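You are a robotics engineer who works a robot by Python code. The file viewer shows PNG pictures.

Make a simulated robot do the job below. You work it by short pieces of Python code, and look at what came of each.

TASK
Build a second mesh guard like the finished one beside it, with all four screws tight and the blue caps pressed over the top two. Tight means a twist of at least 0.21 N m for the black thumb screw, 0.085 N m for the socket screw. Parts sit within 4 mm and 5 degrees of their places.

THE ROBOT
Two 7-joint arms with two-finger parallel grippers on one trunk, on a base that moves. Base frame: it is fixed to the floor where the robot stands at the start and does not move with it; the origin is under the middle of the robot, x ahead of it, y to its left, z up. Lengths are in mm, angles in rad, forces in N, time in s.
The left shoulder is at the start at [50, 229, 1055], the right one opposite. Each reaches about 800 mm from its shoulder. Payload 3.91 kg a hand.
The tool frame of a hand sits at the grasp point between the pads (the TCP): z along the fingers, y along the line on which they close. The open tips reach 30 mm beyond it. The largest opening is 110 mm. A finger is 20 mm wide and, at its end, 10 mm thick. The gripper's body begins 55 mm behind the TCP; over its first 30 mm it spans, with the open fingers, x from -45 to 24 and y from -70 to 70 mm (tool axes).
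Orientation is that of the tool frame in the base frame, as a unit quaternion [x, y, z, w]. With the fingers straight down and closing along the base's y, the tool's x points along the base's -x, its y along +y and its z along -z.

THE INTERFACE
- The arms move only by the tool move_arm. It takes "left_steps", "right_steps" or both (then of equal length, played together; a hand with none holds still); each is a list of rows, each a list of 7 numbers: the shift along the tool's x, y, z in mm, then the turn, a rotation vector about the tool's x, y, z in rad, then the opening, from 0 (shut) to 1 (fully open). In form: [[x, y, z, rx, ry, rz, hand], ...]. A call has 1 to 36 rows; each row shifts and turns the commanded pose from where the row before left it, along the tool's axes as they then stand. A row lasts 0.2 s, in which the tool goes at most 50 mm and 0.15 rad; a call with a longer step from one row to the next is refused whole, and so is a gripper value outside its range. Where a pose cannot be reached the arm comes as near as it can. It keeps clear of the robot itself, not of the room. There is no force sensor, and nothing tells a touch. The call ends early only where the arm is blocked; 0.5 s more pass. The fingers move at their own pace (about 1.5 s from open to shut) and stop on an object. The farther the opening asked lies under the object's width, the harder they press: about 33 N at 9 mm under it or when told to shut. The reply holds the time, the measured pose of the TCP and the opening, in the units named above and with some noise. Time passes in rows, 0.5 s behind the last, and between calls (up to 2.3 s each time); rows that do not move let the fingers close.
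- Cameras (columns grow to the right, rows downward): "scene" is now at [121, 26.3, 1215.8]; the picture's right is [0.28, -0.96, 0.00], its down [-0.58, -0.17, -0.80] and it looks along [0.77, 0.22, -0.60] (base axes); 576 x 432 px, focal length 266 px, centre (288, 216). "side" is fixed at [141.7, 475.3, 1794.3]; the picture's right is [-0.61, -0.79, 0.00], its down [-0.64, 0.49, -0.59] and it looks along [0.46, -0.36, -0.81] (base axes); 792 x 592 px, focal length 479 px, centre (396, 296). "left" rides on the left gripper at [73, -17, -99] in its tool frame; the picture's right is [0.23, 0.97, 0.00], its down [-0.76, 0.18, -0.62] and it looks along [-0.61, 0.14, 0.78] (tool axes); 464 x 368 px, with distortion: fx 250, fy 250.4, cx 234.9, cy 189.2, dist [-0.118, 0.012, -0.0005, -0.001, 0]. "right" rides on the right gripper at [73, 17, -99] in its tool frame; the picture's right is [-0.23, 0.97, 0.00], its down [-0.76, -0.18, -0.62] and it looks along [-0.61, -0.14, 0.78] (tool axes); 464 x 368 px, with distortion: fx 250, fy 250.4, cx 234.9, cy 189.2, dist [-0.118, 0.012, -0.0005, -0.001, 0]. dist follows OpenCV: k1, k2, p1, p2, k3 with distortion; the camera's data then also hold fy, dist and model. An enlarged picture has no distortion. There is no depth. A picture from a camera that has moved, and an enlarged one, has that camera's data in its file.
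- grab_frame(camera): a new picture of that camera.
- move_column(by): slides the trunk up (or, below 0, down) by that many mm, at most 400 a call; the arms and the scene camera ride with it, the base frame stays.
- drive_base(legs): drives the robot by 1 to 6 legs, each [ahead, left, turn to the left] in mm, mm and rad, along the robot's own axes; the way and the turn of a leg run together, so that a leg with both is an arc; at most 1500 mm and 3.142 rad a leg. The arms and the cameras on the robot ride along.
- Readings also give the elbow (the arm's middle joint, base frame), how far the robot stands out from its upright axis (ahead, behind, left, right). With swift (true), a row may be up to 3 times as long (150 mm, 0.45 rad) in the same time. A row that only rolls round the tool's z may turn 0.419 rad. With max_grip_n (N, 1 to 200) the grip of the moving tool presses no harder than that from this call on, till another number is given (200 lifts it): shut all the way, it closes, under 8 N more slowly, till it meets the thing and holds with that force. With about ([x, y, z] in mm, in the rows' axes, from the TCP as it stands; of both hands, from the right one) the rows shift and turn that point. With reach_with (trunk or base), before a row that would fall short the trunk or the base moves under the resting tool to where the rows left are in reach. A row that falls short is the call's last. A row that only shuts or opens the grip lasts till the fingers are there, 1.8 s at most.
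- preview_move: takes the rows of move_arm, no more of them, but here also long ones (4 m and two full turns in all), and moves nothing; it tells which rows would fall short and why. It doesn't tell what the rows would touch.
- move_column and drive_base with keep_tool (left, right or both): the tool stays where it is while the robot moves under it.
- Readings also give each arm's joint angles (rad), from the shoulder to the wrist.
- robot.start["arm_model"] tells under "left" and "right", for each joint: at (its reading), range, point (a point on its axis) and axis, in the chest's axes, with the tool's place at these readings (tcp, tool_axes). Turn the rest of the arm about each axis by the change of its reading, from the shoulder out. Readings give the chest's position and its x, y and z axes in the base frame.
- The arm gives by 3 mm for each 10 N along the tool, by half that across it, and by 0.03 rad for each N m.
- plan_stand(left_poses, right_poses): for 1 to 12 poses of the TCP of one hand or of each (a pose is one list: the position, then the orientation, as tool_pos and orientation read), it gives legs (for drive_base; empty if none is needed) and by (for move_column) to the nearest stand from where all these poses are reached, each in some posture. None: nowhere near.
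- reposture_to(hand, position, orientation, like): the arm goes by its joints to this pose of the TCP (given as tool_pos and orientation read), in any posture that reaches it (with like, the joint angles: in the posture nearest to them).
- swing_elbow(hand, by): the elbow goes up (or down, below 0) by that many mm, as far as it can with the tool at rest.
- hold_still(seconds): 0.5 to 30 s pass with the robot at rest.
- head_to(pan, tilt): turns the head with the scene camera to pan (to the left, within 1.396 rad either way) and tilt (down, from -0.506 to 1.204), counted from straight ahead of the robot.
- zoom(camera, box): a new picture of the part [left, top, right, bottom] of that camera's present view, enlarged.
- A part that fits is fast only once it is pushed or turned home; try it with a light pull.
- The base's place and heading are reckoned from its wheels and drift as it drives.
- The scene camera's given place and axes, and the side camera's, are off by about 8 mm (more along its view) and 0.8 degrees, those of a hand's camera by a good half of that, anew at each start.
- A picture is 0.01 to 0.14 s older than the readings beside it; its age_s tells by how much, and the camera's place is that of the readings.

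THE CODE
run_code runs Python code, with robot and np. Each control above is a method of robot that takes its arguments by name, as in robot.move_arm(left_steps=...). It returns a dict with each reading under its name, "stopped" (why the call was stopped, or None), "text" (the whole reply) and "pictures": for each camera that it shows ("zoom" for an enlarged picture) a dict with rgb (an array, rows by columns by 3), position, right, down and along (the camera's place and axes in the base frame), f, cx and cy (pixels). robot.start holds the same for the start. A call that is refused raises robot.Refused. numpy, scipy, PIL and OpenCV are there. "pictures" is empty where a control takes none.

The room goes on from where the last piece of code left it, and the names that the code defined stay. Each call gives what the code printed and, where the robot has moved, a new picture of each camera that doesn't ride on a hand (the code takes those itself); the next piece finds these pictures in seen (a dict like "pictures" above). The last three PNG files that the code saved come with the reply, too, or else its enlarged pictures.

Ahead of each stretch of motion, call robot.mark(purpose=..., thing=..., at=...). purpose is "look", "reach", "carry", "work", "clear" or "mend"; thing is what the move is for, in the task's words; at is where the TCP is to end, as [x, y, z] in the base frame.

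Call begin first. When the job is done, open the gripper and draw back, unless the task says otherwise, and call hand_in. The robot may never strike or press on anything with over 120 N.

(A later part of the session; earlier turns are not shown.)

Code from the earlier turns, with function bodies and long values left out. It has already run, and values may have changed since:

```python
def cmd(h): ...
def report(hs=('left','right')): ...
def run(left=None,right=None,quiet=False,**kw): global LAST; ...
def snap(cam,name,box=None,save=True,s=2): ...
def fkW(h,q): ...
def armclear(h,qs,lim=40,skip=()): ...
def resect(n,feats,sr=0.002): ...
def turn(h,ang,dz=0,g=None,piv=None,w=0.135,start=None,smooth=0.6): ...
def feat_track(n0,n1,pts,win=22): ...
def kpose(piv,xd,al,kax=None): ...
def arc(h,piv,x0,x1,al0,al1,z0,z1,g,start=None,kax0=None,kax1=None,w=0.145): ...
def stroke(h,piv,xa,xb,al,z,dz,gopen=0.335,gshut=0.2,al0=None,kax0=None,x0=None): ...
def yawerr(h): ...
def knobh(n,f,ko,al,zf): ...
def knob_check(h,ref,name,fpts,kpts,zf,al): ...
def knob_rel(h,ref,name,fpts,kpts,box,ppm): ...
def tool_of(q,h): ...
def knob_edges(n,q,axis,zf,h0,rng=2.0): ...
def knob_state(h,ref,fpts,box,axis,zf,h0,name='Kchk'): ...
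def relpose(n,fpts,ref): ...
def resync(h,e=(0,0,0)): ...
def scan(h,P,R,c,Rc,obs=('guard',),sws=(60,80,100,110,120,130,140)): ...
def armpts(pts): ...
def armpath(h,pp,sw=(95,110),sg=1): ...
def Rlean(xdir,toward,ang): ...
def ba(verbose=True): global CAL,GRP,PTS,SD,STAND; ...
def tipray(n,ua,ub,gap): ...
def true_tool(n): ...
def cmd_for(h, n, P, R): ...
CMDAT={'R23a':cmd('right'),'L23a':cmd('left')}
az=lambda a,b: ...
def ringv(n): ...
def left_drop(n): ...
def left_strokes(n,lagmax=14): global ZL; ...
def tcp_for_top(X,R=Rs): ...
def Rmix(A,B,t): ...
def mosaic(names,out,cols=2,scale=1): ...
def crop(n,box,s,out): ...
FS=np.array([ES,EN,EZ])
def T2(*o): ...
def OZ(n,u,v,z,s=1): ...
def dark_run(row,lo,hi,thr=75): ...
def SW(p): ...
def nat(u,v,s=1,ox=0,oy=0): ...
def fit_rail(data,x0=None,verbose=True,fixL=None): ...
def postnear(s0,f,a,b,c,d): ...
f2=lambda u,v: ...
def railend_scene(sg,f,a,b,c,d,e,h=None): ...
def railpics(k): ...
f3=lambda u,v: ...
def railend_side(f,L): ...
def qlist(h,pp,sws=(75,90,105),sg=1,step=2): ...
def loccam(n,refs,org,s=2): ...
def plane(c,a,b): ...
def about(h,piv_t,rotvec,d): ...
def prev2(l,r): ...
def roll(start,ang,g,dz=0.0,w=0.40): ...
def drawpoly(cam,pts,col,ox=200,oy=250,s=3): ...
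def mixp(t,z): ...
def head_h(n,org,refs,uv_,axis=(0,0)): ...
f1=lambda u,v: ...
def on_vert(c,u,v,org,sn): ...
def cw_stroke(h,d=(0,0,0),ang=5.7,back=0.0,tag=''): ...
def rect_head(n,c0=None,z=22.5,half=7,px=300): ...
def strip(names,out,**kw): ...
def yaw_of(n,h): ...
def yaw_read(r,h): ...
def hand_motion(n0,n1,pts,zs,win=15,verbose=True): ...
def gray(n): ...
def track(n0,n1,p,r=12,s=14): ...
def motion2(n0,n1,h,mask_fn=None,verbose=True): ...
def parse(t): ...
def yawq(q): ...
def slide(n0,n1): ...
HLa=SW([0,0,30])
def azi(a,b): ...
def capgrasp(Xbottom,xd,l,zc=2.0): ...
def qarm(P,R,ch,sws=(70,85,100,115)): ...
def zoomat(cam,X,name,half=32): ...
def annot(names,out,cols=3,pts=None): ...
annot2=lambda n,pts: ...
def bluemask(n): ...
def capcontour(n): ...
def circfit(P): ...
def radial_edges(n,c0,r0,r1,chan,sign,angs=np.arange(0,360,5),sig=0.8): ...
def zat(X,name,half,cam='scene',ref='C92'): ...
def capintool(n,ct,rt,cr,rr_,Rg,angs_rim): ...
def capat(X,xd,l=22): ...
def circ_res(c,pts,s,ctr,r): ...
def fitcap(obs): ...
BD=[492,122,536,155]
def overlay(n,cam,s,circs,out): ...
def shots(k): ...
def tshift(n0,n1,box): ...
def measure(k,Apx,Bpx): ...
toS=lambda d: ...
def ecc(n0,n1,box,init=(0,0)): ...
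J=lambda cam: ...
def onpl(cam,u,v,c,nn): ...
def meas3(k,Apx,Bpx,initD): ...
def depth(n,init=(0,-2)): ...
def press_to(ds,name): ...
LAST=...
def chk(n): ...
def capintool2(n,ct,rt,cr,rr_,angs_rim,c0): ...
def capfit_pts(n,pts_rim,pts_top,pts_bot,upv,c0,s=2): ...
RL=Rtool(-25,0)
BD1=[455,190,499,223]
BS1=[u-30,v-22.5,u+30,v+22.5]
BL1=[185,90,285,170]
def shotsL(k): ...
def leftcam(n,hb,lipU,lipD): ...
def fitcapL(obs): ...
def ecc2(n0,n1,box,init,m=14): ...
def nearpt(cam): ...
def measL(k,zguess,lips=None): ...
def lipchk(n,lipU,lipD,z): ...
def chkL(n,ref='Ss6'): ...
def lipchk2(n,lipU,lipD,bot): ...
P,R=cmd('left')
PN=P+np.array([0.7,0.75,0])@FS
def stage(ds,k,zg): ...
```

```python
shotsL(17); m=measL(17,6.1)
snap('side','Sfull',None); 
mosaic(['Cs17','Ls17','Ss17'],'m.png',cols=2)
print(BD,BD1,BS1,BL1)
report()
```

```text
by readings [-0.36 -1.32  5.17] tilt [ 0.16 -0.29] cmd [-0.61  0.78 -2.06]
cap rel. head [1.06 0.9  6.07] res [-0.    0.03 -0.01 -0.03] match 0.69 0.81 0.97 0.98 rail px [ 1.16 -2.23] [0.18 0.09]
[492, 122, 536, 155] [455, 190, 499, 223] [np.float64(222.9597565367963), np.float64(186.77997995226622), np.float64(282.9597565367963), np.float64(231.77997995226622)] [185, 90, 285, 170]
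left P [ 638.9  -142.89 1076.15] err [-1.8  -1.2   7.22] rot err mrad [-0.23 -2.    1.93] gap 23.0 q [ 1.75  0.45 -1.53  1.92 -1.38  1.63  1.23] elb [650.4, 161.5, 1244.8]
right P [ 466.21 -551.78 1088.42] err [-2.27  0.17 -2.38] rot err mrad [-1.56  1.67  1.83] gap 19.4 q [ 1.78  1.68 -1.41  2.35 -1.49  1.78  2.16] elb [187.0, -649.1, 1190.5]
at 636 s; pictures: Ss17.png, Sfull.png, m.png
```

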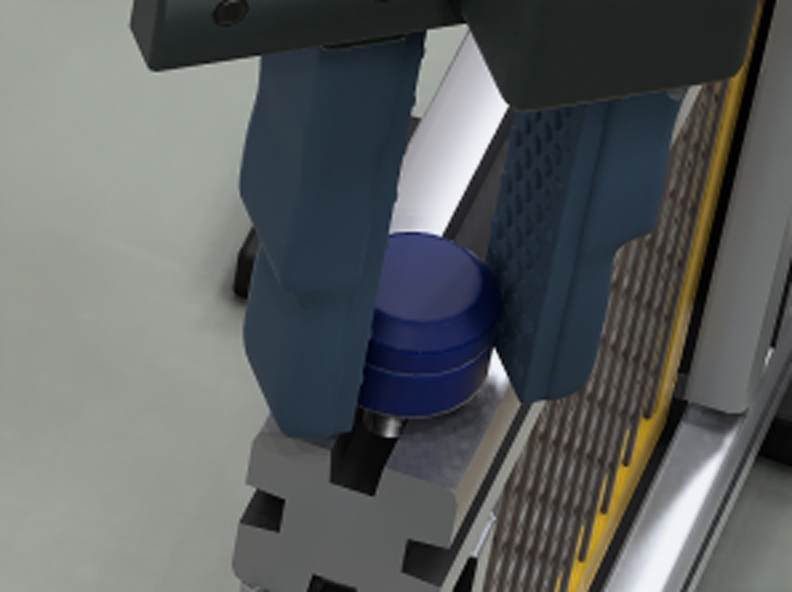

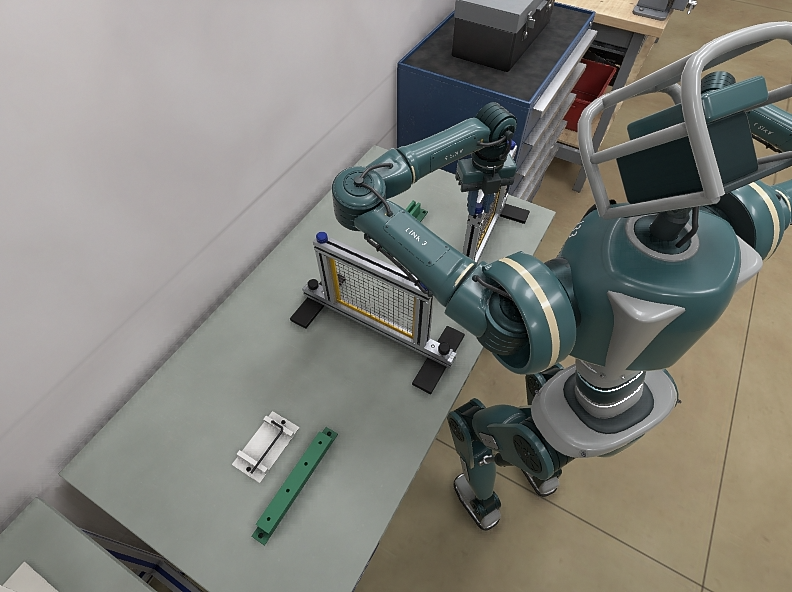

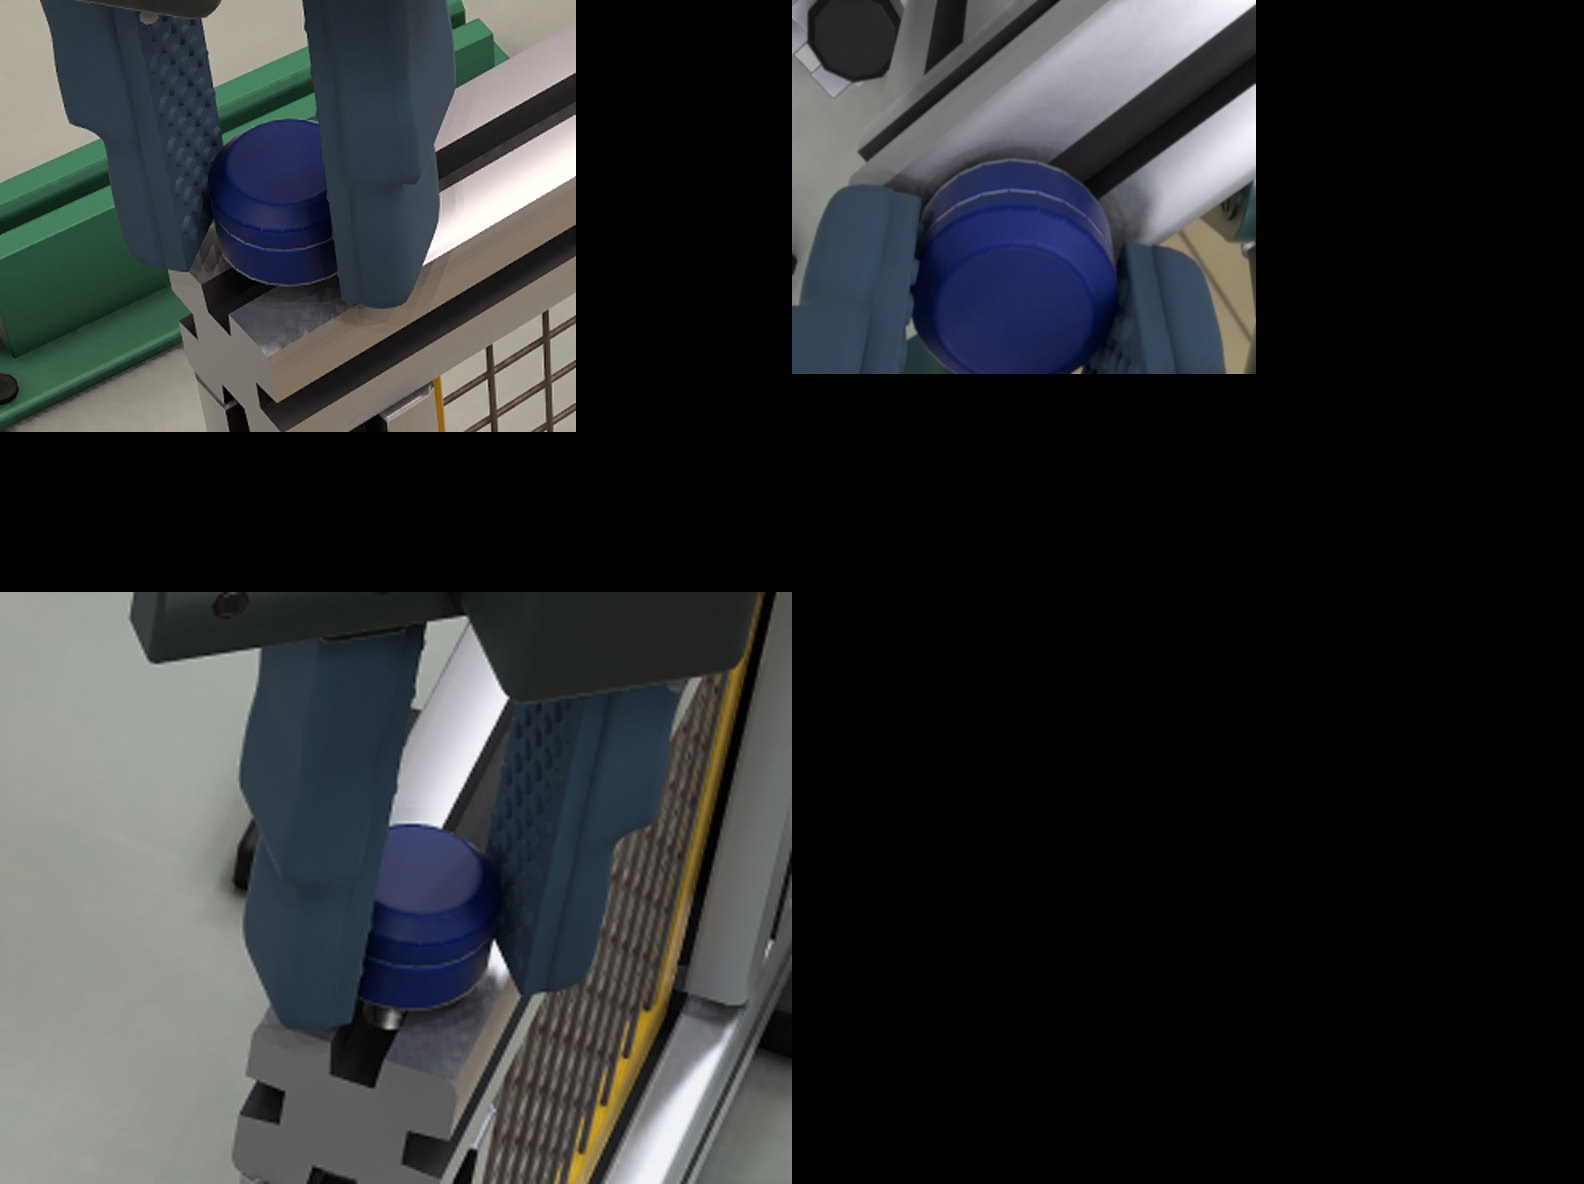

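```python
robot.mark(purpose='mend',thing='left blue cap',at=[float(v) for v in PN+[0,0,2]])
R=RL
m=stage([2.0,0,-2.0,-2.0],18,8.0)
```

```text
by readings [-1.62 -0.85  4.25] tilt [ 0.32 -0.34] cmd [-0.61  0.78  4.54]
cap rel. head [1.17 1.04 6.71] res [-0.01  0.08 -0.02 -0.08] match 0.69 0.81 0.96 0.98 rail px [-0.5  -0.59] [0.19 0.09]
at 637 s; pictures: scene, side, a.png, Ls18.png, Ss18.png
```

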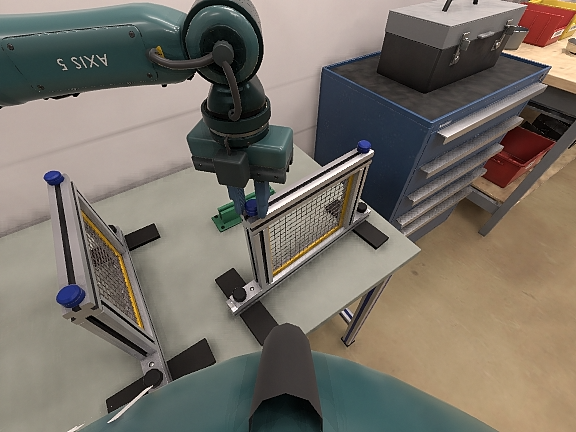

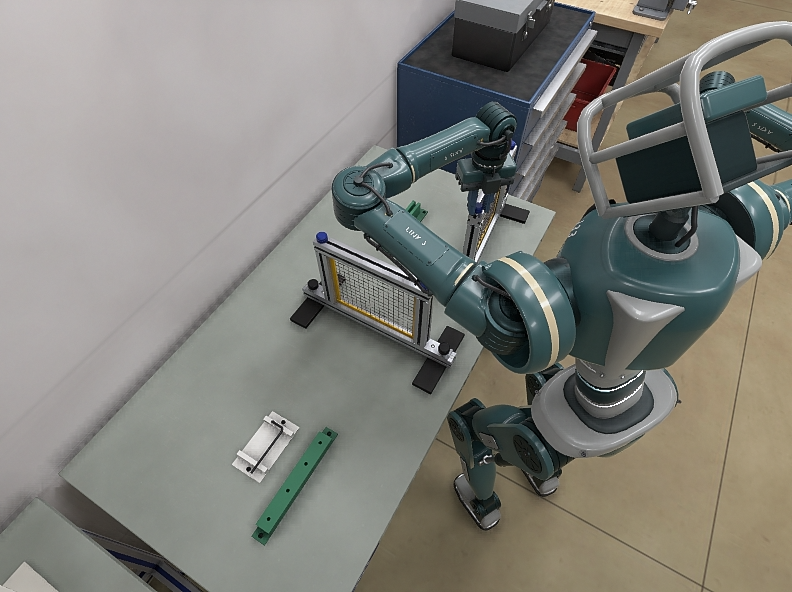

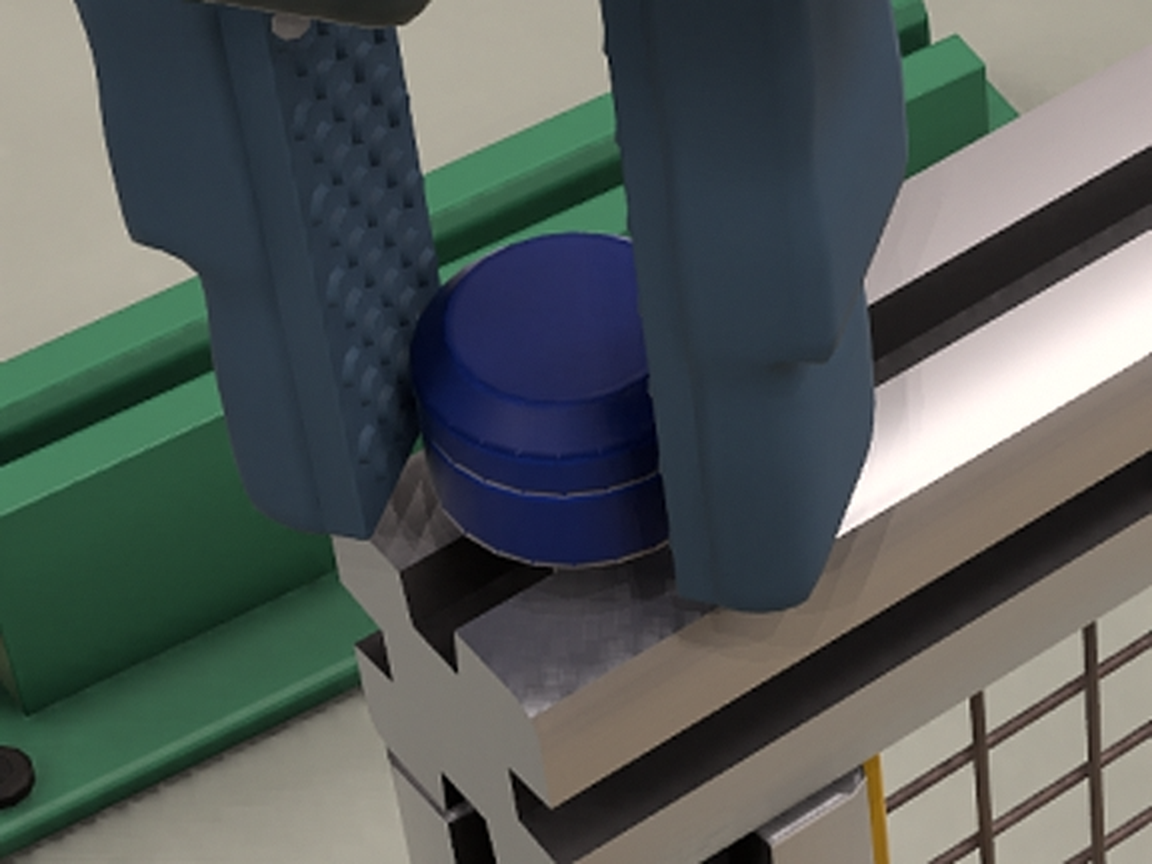

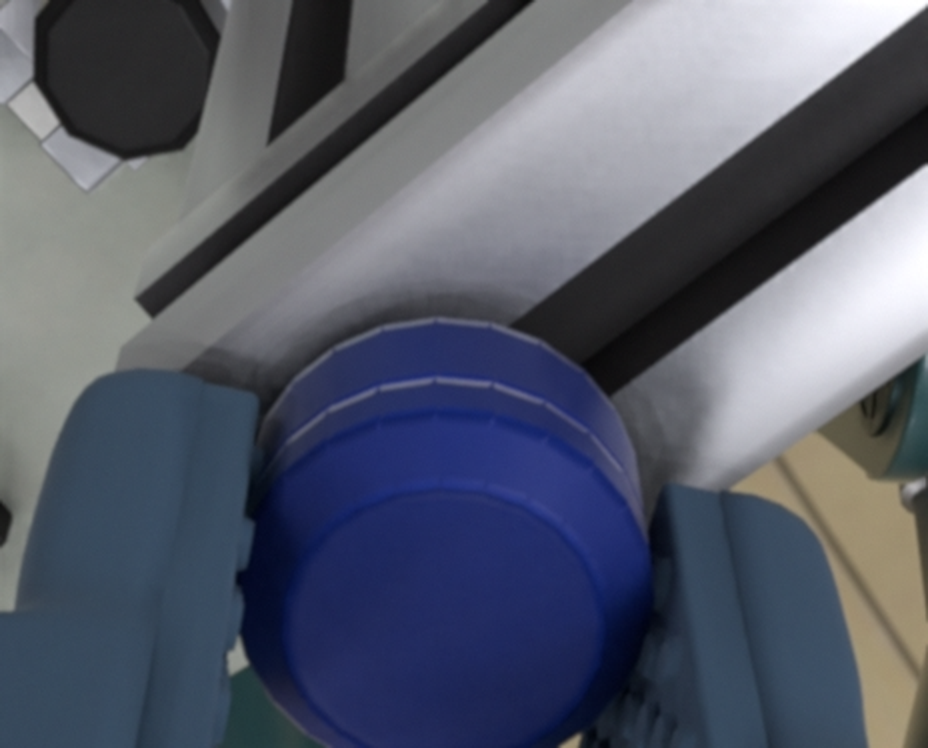

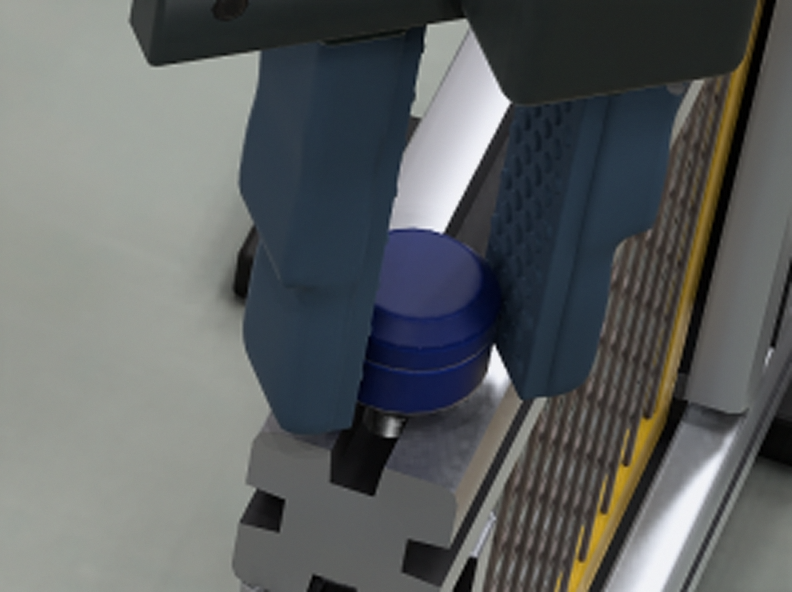

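```python
shotsL(19); m=measL(19,7.0)
print(robot.start.keys() if hasattr(robot.start,'keys') else '')
print(LAST['text'])
for k in range(0,20):
    if 'Ls%d'%k in CMDAT:
        c=CMDAT['Ls%d'%k]; print(k, (FS@(c[0]-HLa)).round(2))
```

```text
by readings [-1.62 -0.85  4.25] tilt [ 0.32 -0.34] cmd [-0.61  0.78  4.54]
cap rel. head [1.13 1.03 6.75] res [-0.01  0.08 -0.02 -0.08] match 0.69 0.8 0.96 0.98 rail px [-0.49 -0.6 ] [0.19 0.09]
dict_keys(['stopped', 'text', 'time_s', 'left_tool_pos', 'left_orientation', 'left_finger_gap', 'left_joint angles', 'left_elbow', 'right_tool_pos', 'right_orientation', 'right_finger_gap', 'right_joint angles', 'right_elbow', 'trunk travel left (down, up)', 'robot x, y, heading', 'stands out', 'chest position', 'chest axes', 'head pan, tilt', 'pictures', 'arm_model'])
time_s: 636.5
left_tool_pos: [643.0, -138.5, 1076.6]
left_orientation: [0.977, -0.212, 0.001, -0.001]
left_finger_gap: 23.0
left_joint angles: [1.758, 0.456, -1.529, 1.916, -1.372, 1.632, 1.236]
left_elbow: [650.4, 161.5, 1244.8]
right_tool_pos: [473.9, -549.0, 1089.5]
right_orientation: [-0.662, 0.745, -0.085, 0.015]
right_finger_gap: 19.4
right_joint angles: [1.784, 1.684, -1.41, 2.353, -1.484, 1.78, 2.157]
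right_elbow: [187.0, -649.1, 1190.5]
left joints allow a turn about the tool's z of: [4.189, -1.745]
trunk travel left (down, up): [-409.0, 94.0]
robot x, y, heading: [261.0, -116.2, -0.192]
stands out: [483.0, 295.0, 402.0, 602.0]
chest position: [257.3, -116.3, 1190.9]
chest axes: [[0.9816, -0.191, 0.0], [0.191, 0.9816, 0.0], [0.0, 0.0, 1.0]]
head pan, tilt: [0.0, 0.85]
0 [-0.56 -0.61 49.78]
1 [-0.56  0.29 37.78]
2 [-0.56  0.29 32.78]
3 [-0.76 -0.16 27.29]
4 [-0.76 -0.16 20.79]
5 [-0.76 -0.16 29.79]
6 [-0.76 -0.16 29.79]
7 [-0.76 -0.16 38.39]
8 [-0.91 -0.16 33.39]
9 [-0.81 -0.36 19.62]
10 [-0.81 -0.36 28.82]
11 [-1.17  0.12 30.82]
12 [-1.17  0.12 40.52]
13 [-1.17  0.12 31.92]
14 [-1.87 -0.58 32.72]
15 [-1.87 -0.58 34.32]
16 [-1.17  0.17 29.72]
17 [-1.17  0.17 29.72]
18 [-1.17  0.17 36.32]
19 [-1.17  0.17 36.32]
at 637 s; pictures: a.png, Ls19.png, Ss19.png
```

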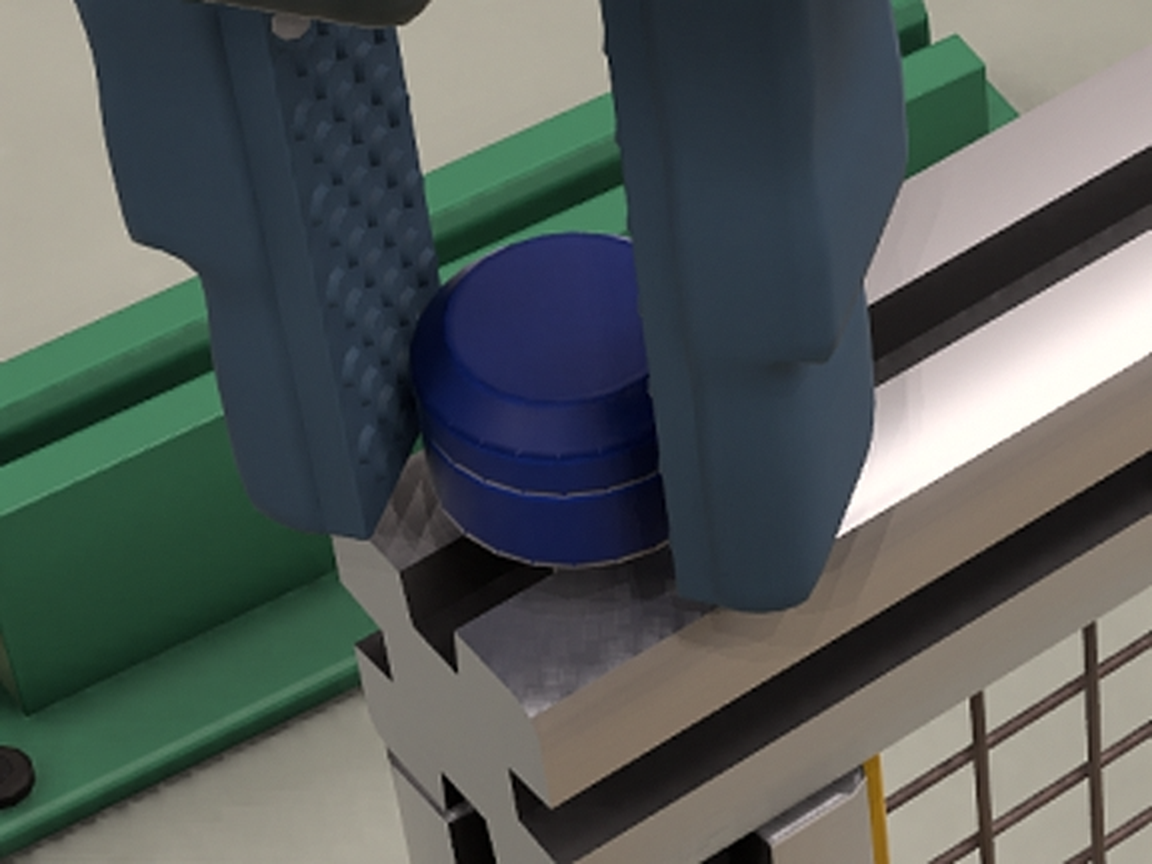

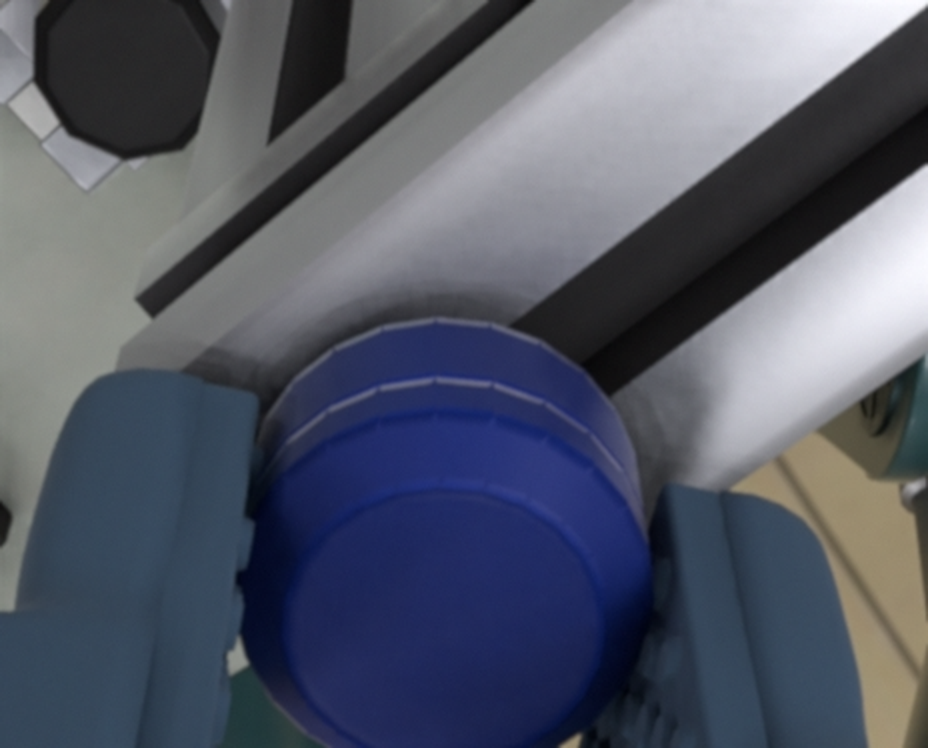

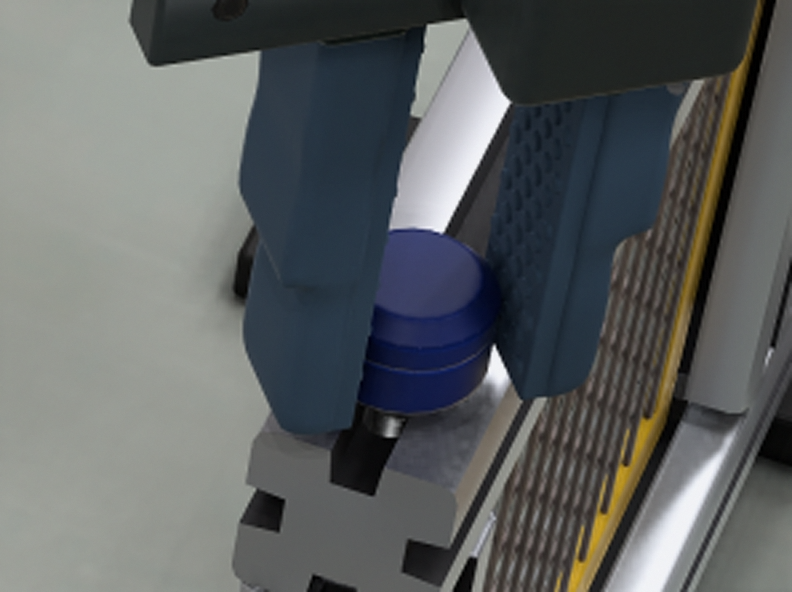

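```python
mosaic(['Ss0','Ss1','Ss2','Ss12'],'m.png',cols=2)
mosaic(['Cs0','Cs1','Cs2','Cs12'],'m2.png',cols=2,scale=1.3)
for k,zg in [(1,12),(2,7),(3,1.5),(4,0.9),(5,1.3),(6,1.3),(7,12),(8,7),(9,0.3),(10,0),(11,5),(12,12),(13,6),(14,6),(15,6),(16,6),(17,6),(18,6.7)]:
    try:
        c=CMDAT['Ls%d'%k]; print(k,(FS@(c[0]-HLa)).round(2),end=' '); measL(k,zg)
    except Exception as e: print(k,'x',e)
```

```text
1 [-0.56  0.29 37.78] cap rel. head [-0.22  0.18 12.43] res [ 0.02 -0.26  0.07  0.26] match 0.45 0.34 0.96 0.98 rail px [-0.35  0.28] [ 0.   -0.03]
2 [-0.56  0.29 32.78] cap rel. head [0.3  0.17 6.05] res [ 0.12 -1.58  0.44  1.62] match 0.73 0.34 0.93 0.98 rail px [-0.51  0.52] [ 0.02 -0.01]
3 [-0.76 -0.16 27.29] cap rel. head [0.57 0.6  0.92] res [-0.    0.05 -0.01 -0.05] match 0.78 0.87 0.93 0.98 rail px [-0.22  0.47] [0.08 0.04]
4 [-0.76 -0.16 20.79] cap rel. head [0.76 0.99 0.27] res [-0.    0.04 -0.01 -0.04] match 0.76 0.88 0.93 0.97 rail px [ 0.84 -0.78] [0.16 0.1 ]
5 [-0.76 -0.16 29.79] cap rel. head [0.65 0.96 0.4 ] res [-0.    0.05 -0.01 -0.05] match 0.77 0.89 0.93 0.97 rail px [-0.9  1. ] [0.17 0.11]
6 [-0.76 -0.16 29.79] cap rel. head [ 0.76  0.96 -0.23] res [-0.    0.06 -0.02 -0.06] match 0.77 0.87 0.92 0.96 rail px [-0.29  0.33] [0.13 0.08]
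7 [-0.76 -0.16 38.39] cap rel. head [0.47 0.2  8.82] res [-0.    0.01 -0.   -0.01] match 0.8 0.84 0.97 0.98 rail px [-0.33  0.34] [0.14 0.09]
8 [-0.91 -0.16 33.39] cap rel. head [0.1  0.8  4.36] res [-0.    0.02 -0.01 -0.02] match 0.73 0.87 0.96 0.98 rail px [-0.27  0.34] [0.14 0.08]
9 [-0.81 -0.36 19.62] cap rel. head [0.64 0.86 0.59] res [-0.    0.05 -0.02 -0.05] match 0.69 0.83 0.93 0.96 rail px [ 1.11 -2.95] [0.18 0.11]
10 [-0.81 -0.36 28.82] cap rel. head [0.68 0.97 1.26] res [-0.    0.07 -0.02 -0.07] match 0.77 0.87 0.93 0.95 rail px [-0.26 -0.14] [0.18 0.15]
11 [-1.17  0.12 30.82] cap rel. head [0.63 0.91 1.41] res [-0.    0.02 -0.01 -0.02] match 0.77 0.81 0.94 0.96 rail px [-0.19 -0.21] [0.19 0.16]
12 [-1.17  0.12 40.52] cap rel. head [ 0.57  0.79 12.68] res [-0.    0.03 -0.01 -0.03] match 0.77 0.84 0.97 0.97 rail px [ 0.11 -0.49] [0.18 0.1 ]
13 [-1.17  0.12 31.92] cap rel. head [0.83 0.98 6.01] res [-0.    0.01 -0.   -0.01] match 0.69 0.79 0.97 0.98 rail px [ 0.34 -1.09] [0.19 0.09]
14 [-1.87 -0.58 32.72] cap rel. head [0.64 0.88 6.27] res [-0.    0.03 -0.01 -0.03] match 0.68 0.8 0.98 0.98 rail px [ 0.07 -1.17] [0.19 0.1 ]
15 [-1.87 -0.58 34.32] cap rel. head [0.72 0.92 6.22] res [-0.    0.04 -0.01 -0.04] match 0.68 0.81 0.97 0.98 rail px [-0.22 -0.84] [0.19 0.1 ]
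16 [-1.17  0.17 29.72] cap rel. head [1.05 0.9  6.08] res [-0.    0.03 -0.01 -0.03] match 0.69 0.8 0.97 0.98 rail px [ 1.17 -2.23] [0.18 0.09]
17 [-1.17  0.17 29.72] cap rel. head [1.06 0.9  6.07] res [-0.    0.03 -0.01 -0.03] match 0.69 0.81 0.97 0.98 rail px [ 1.16 -2.23] [0.18 0.09]
18 [-1.17  0.17 36.32] cap rel. head [1.17 1.04 6.71] res [-0.01  0.08 -0.02 -0.08] match 0.69 0.81 0.96 0.98 rail px [-0.5  -0.59] [0.19 0.09]
at 637 s; pictures: m.png, m2.png
```

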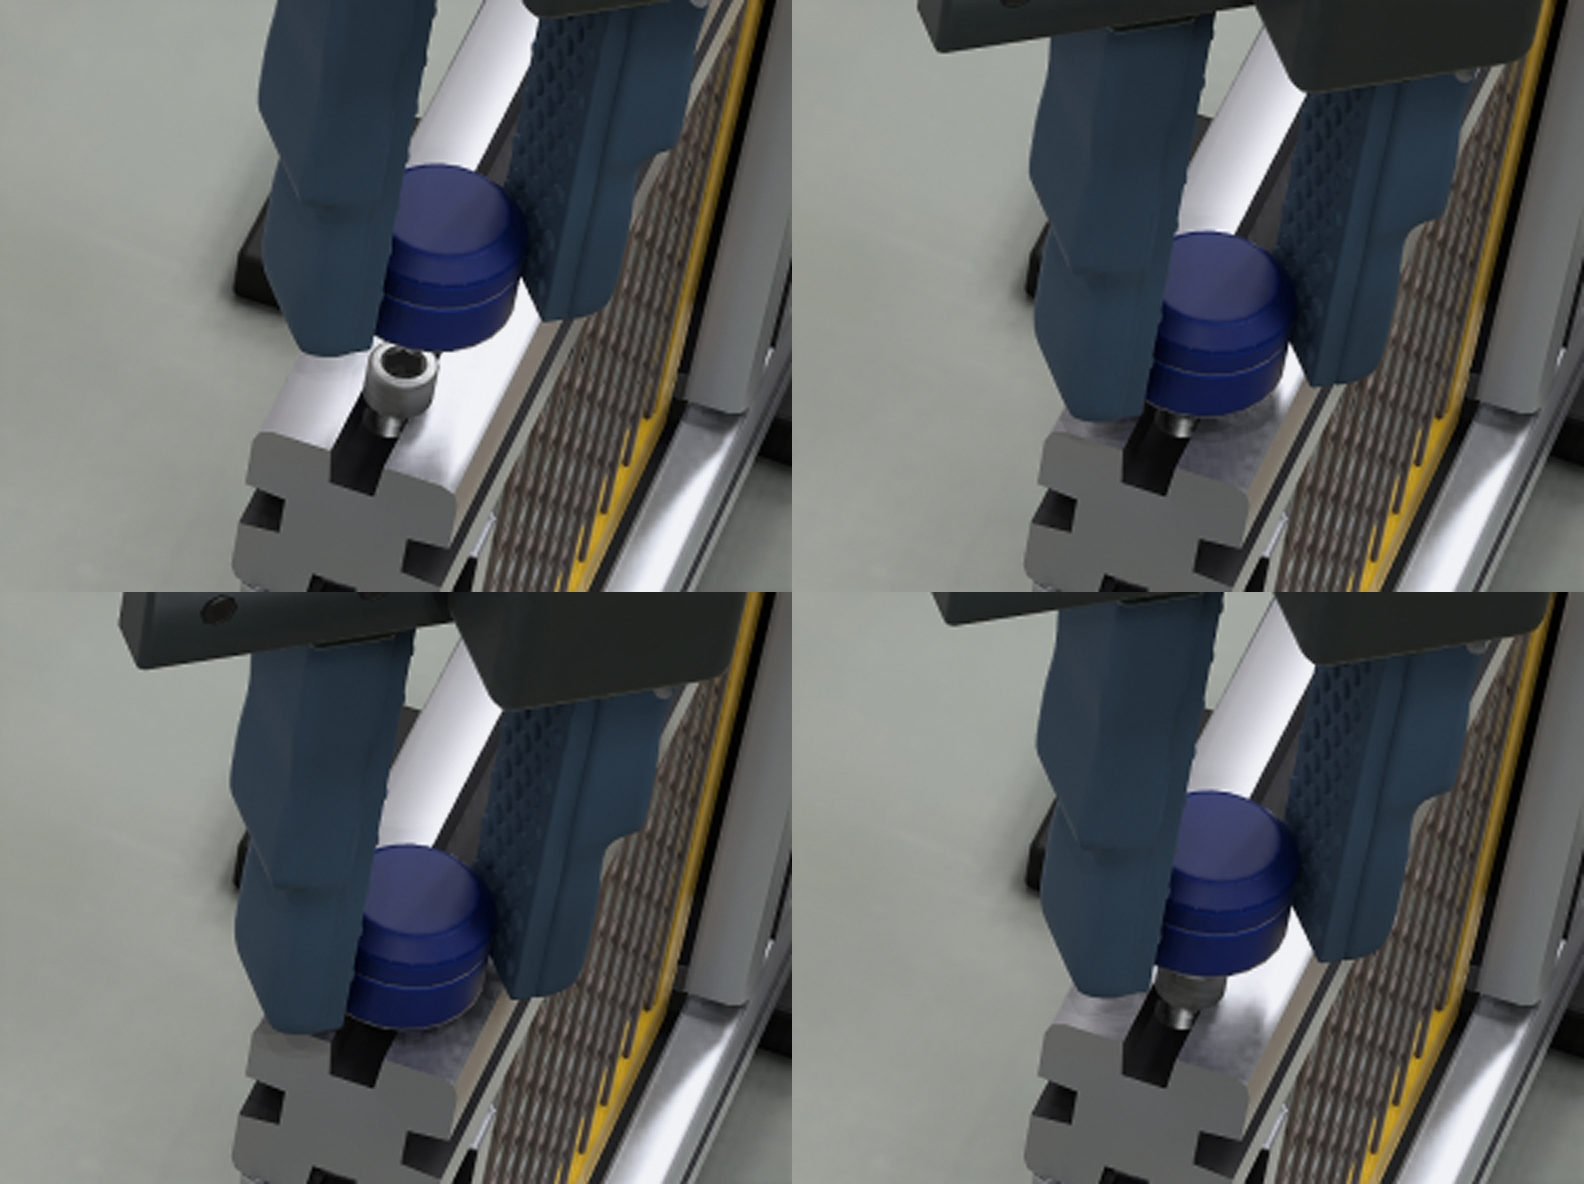

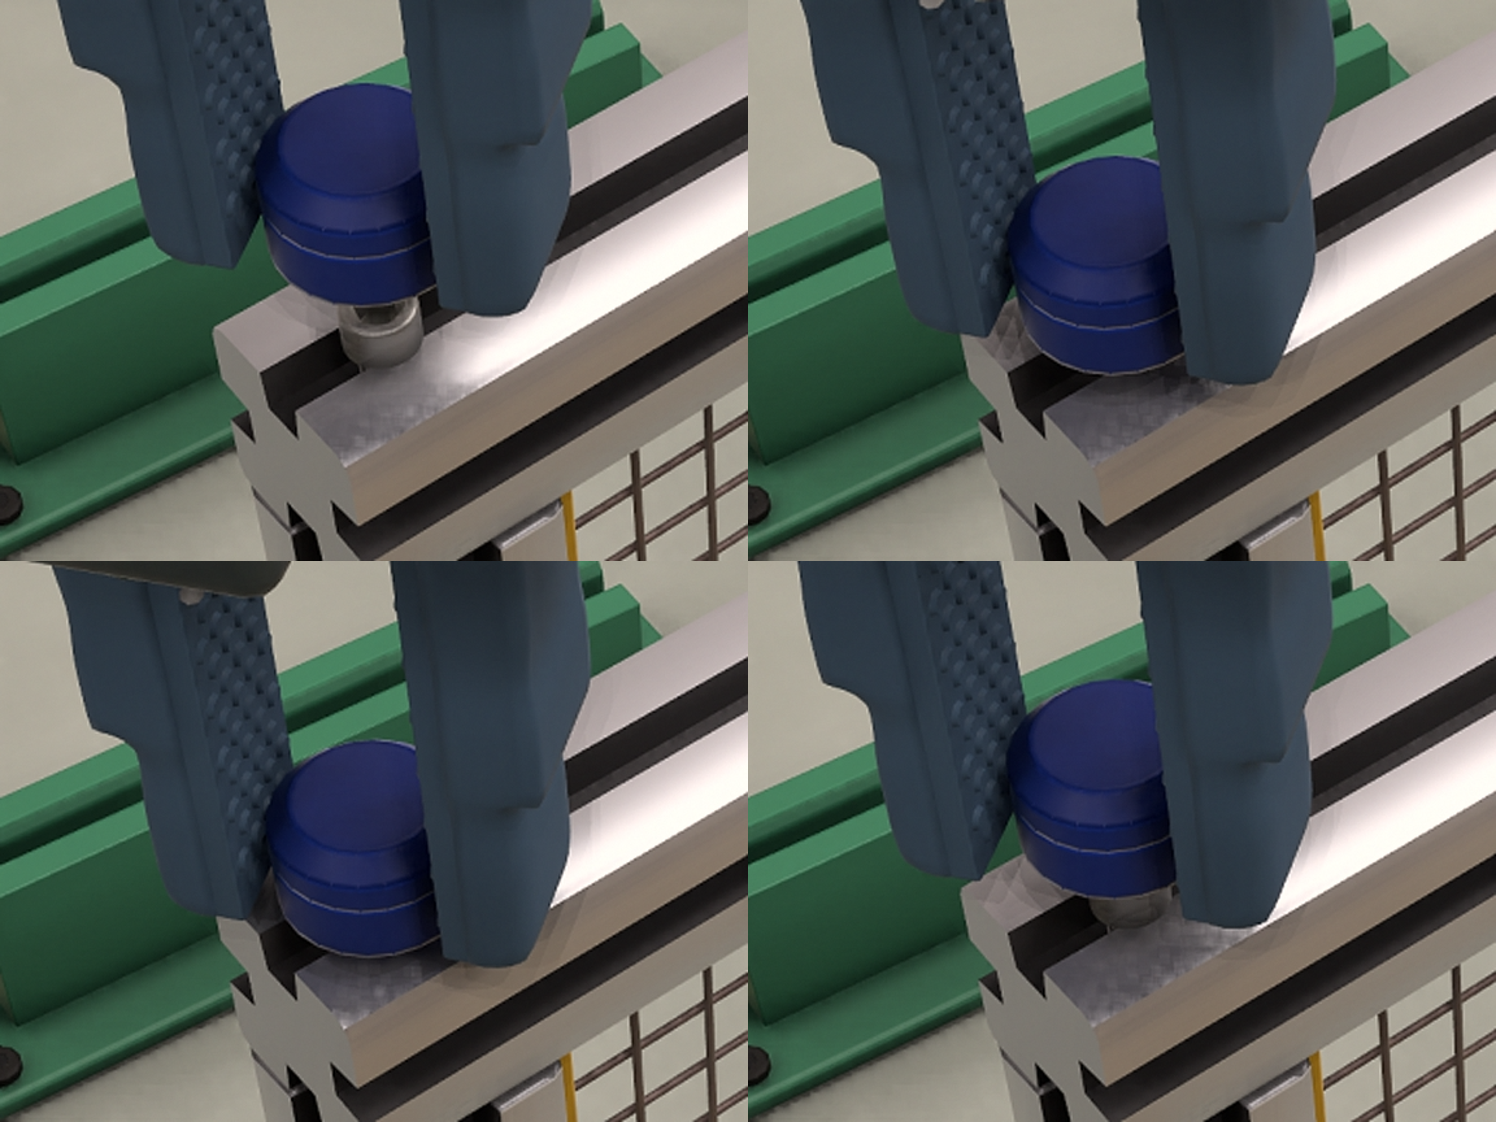

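```python
PN=PN+np.array([-0.8,-0.7,0])@FS
robot.mark(purpose='mend',thing='left blue cap',at=[float(v) for v in PN+[0,0,2]])
m=stage([-5,-5,-3,-1.8,-1.8],20,8.0)
```

```text
by readings [-1.06 -1.93  5.28] tilt [ 0.29 -0.4 ] cmd [-1.41  0.08  4.34]
cap rel. head [0.42 0.03 7.61] res [-0.    0.06 -0.02 -0.06] match 0.69 0.81 0.97 0.98 rail px [-0.11 -0.29] [0.19 0.09]
at 638 s; pictures: scene, side, a.png, Ls20.png, Ss20.png
```

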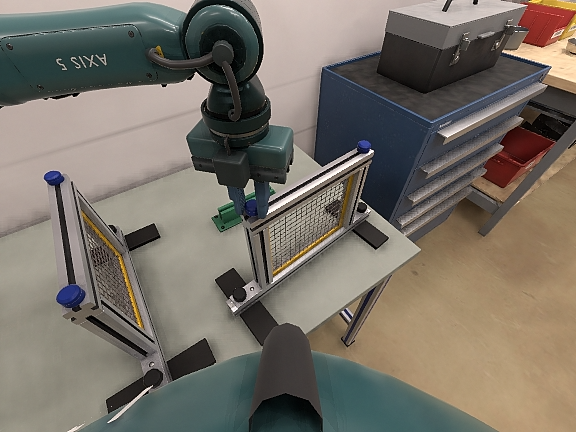

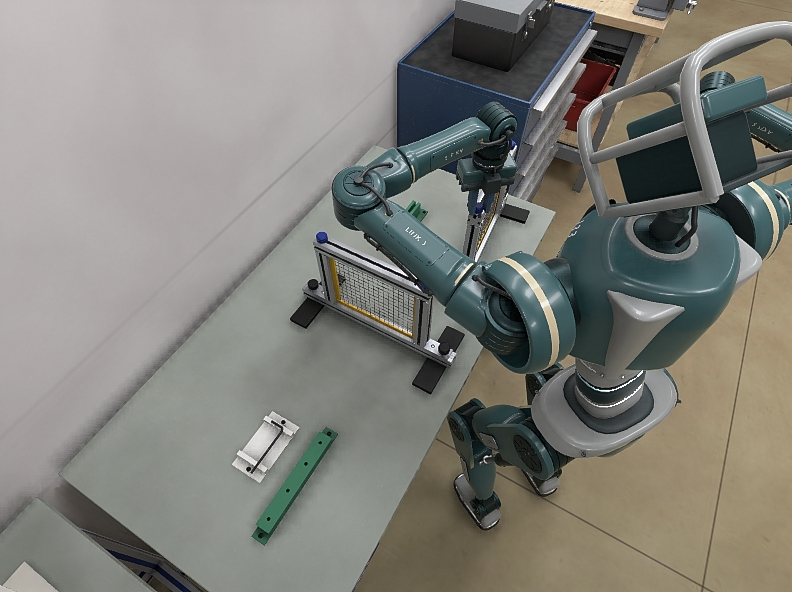

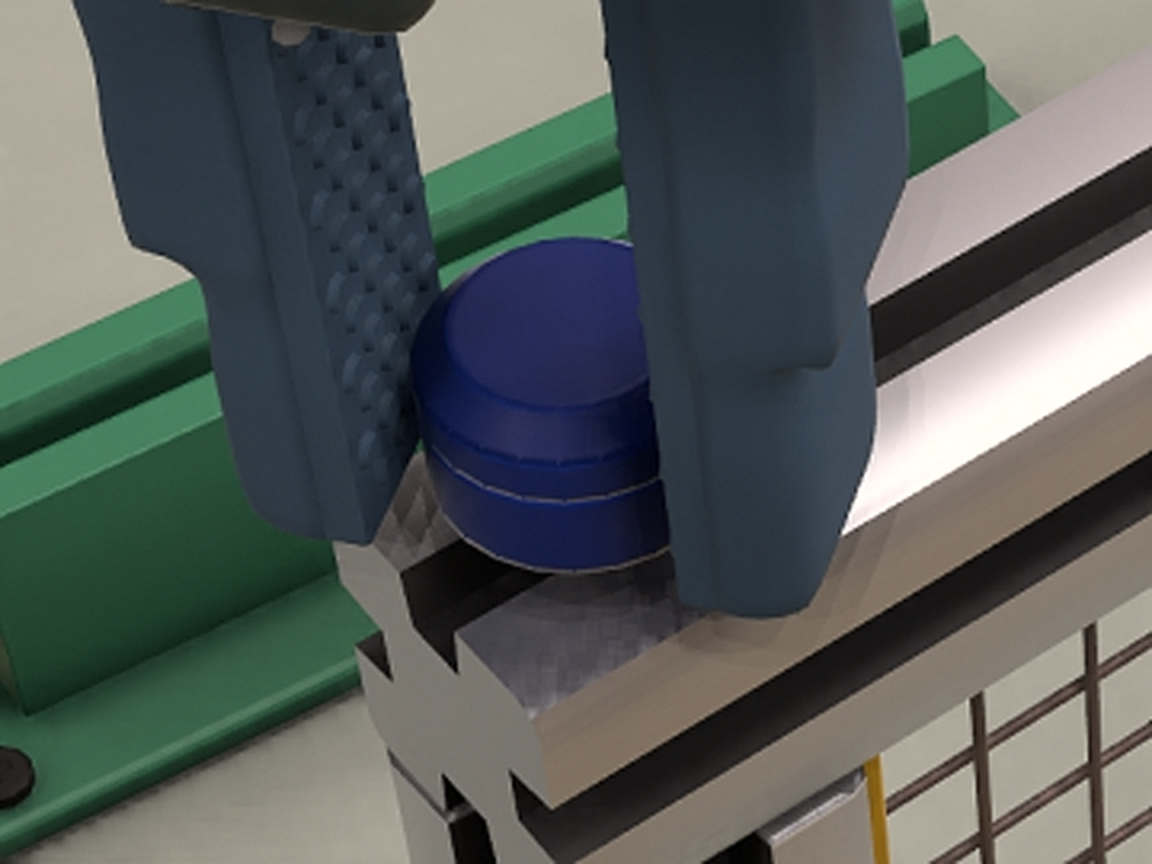

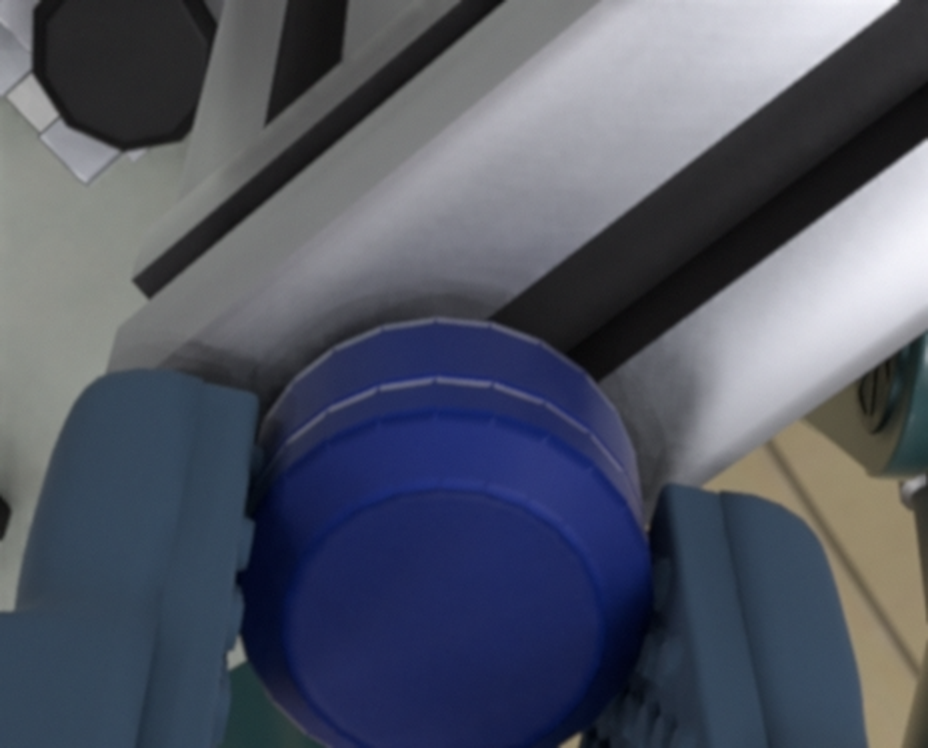

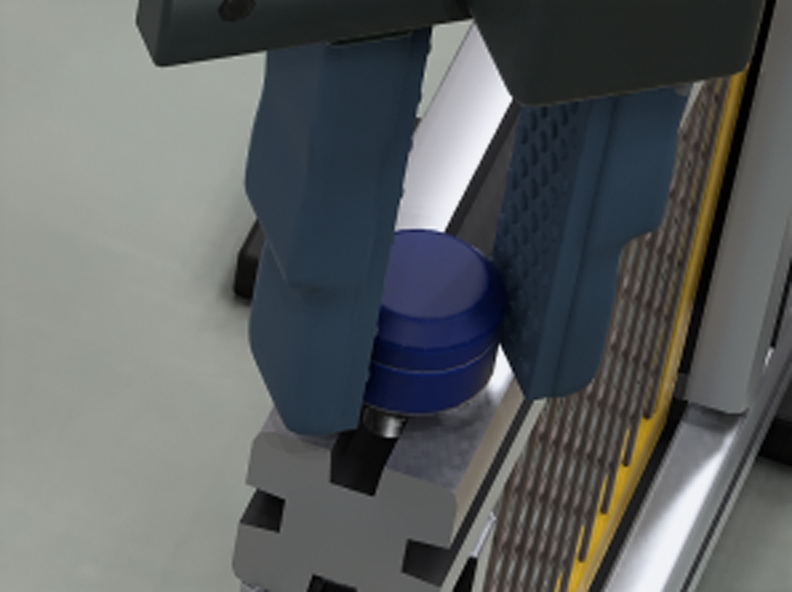

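```python
robot.mark(purpose='mend',thing='left blue cap',at=[float(v) for v in PN-[0,0,3.3]])
m=stage([-0.5,0.8,2.1,3.3],21,3.0)
```

```text
by readings [-0.75 -1.72  1.12] tilt [ 0.27 -0.53] cmd [-1.41  0.08 -0.76]
cap rel. head [0.92 0.79 2.57] res [-0.    0.06 -0.02 -0.06] match 0.67 0.81 0.93 0.97 rail px [0.51 0.25] [0.19 0.1 ]
at 639 s; pictures: scene, side, a.png, Ls21.png, Ss21.png
```

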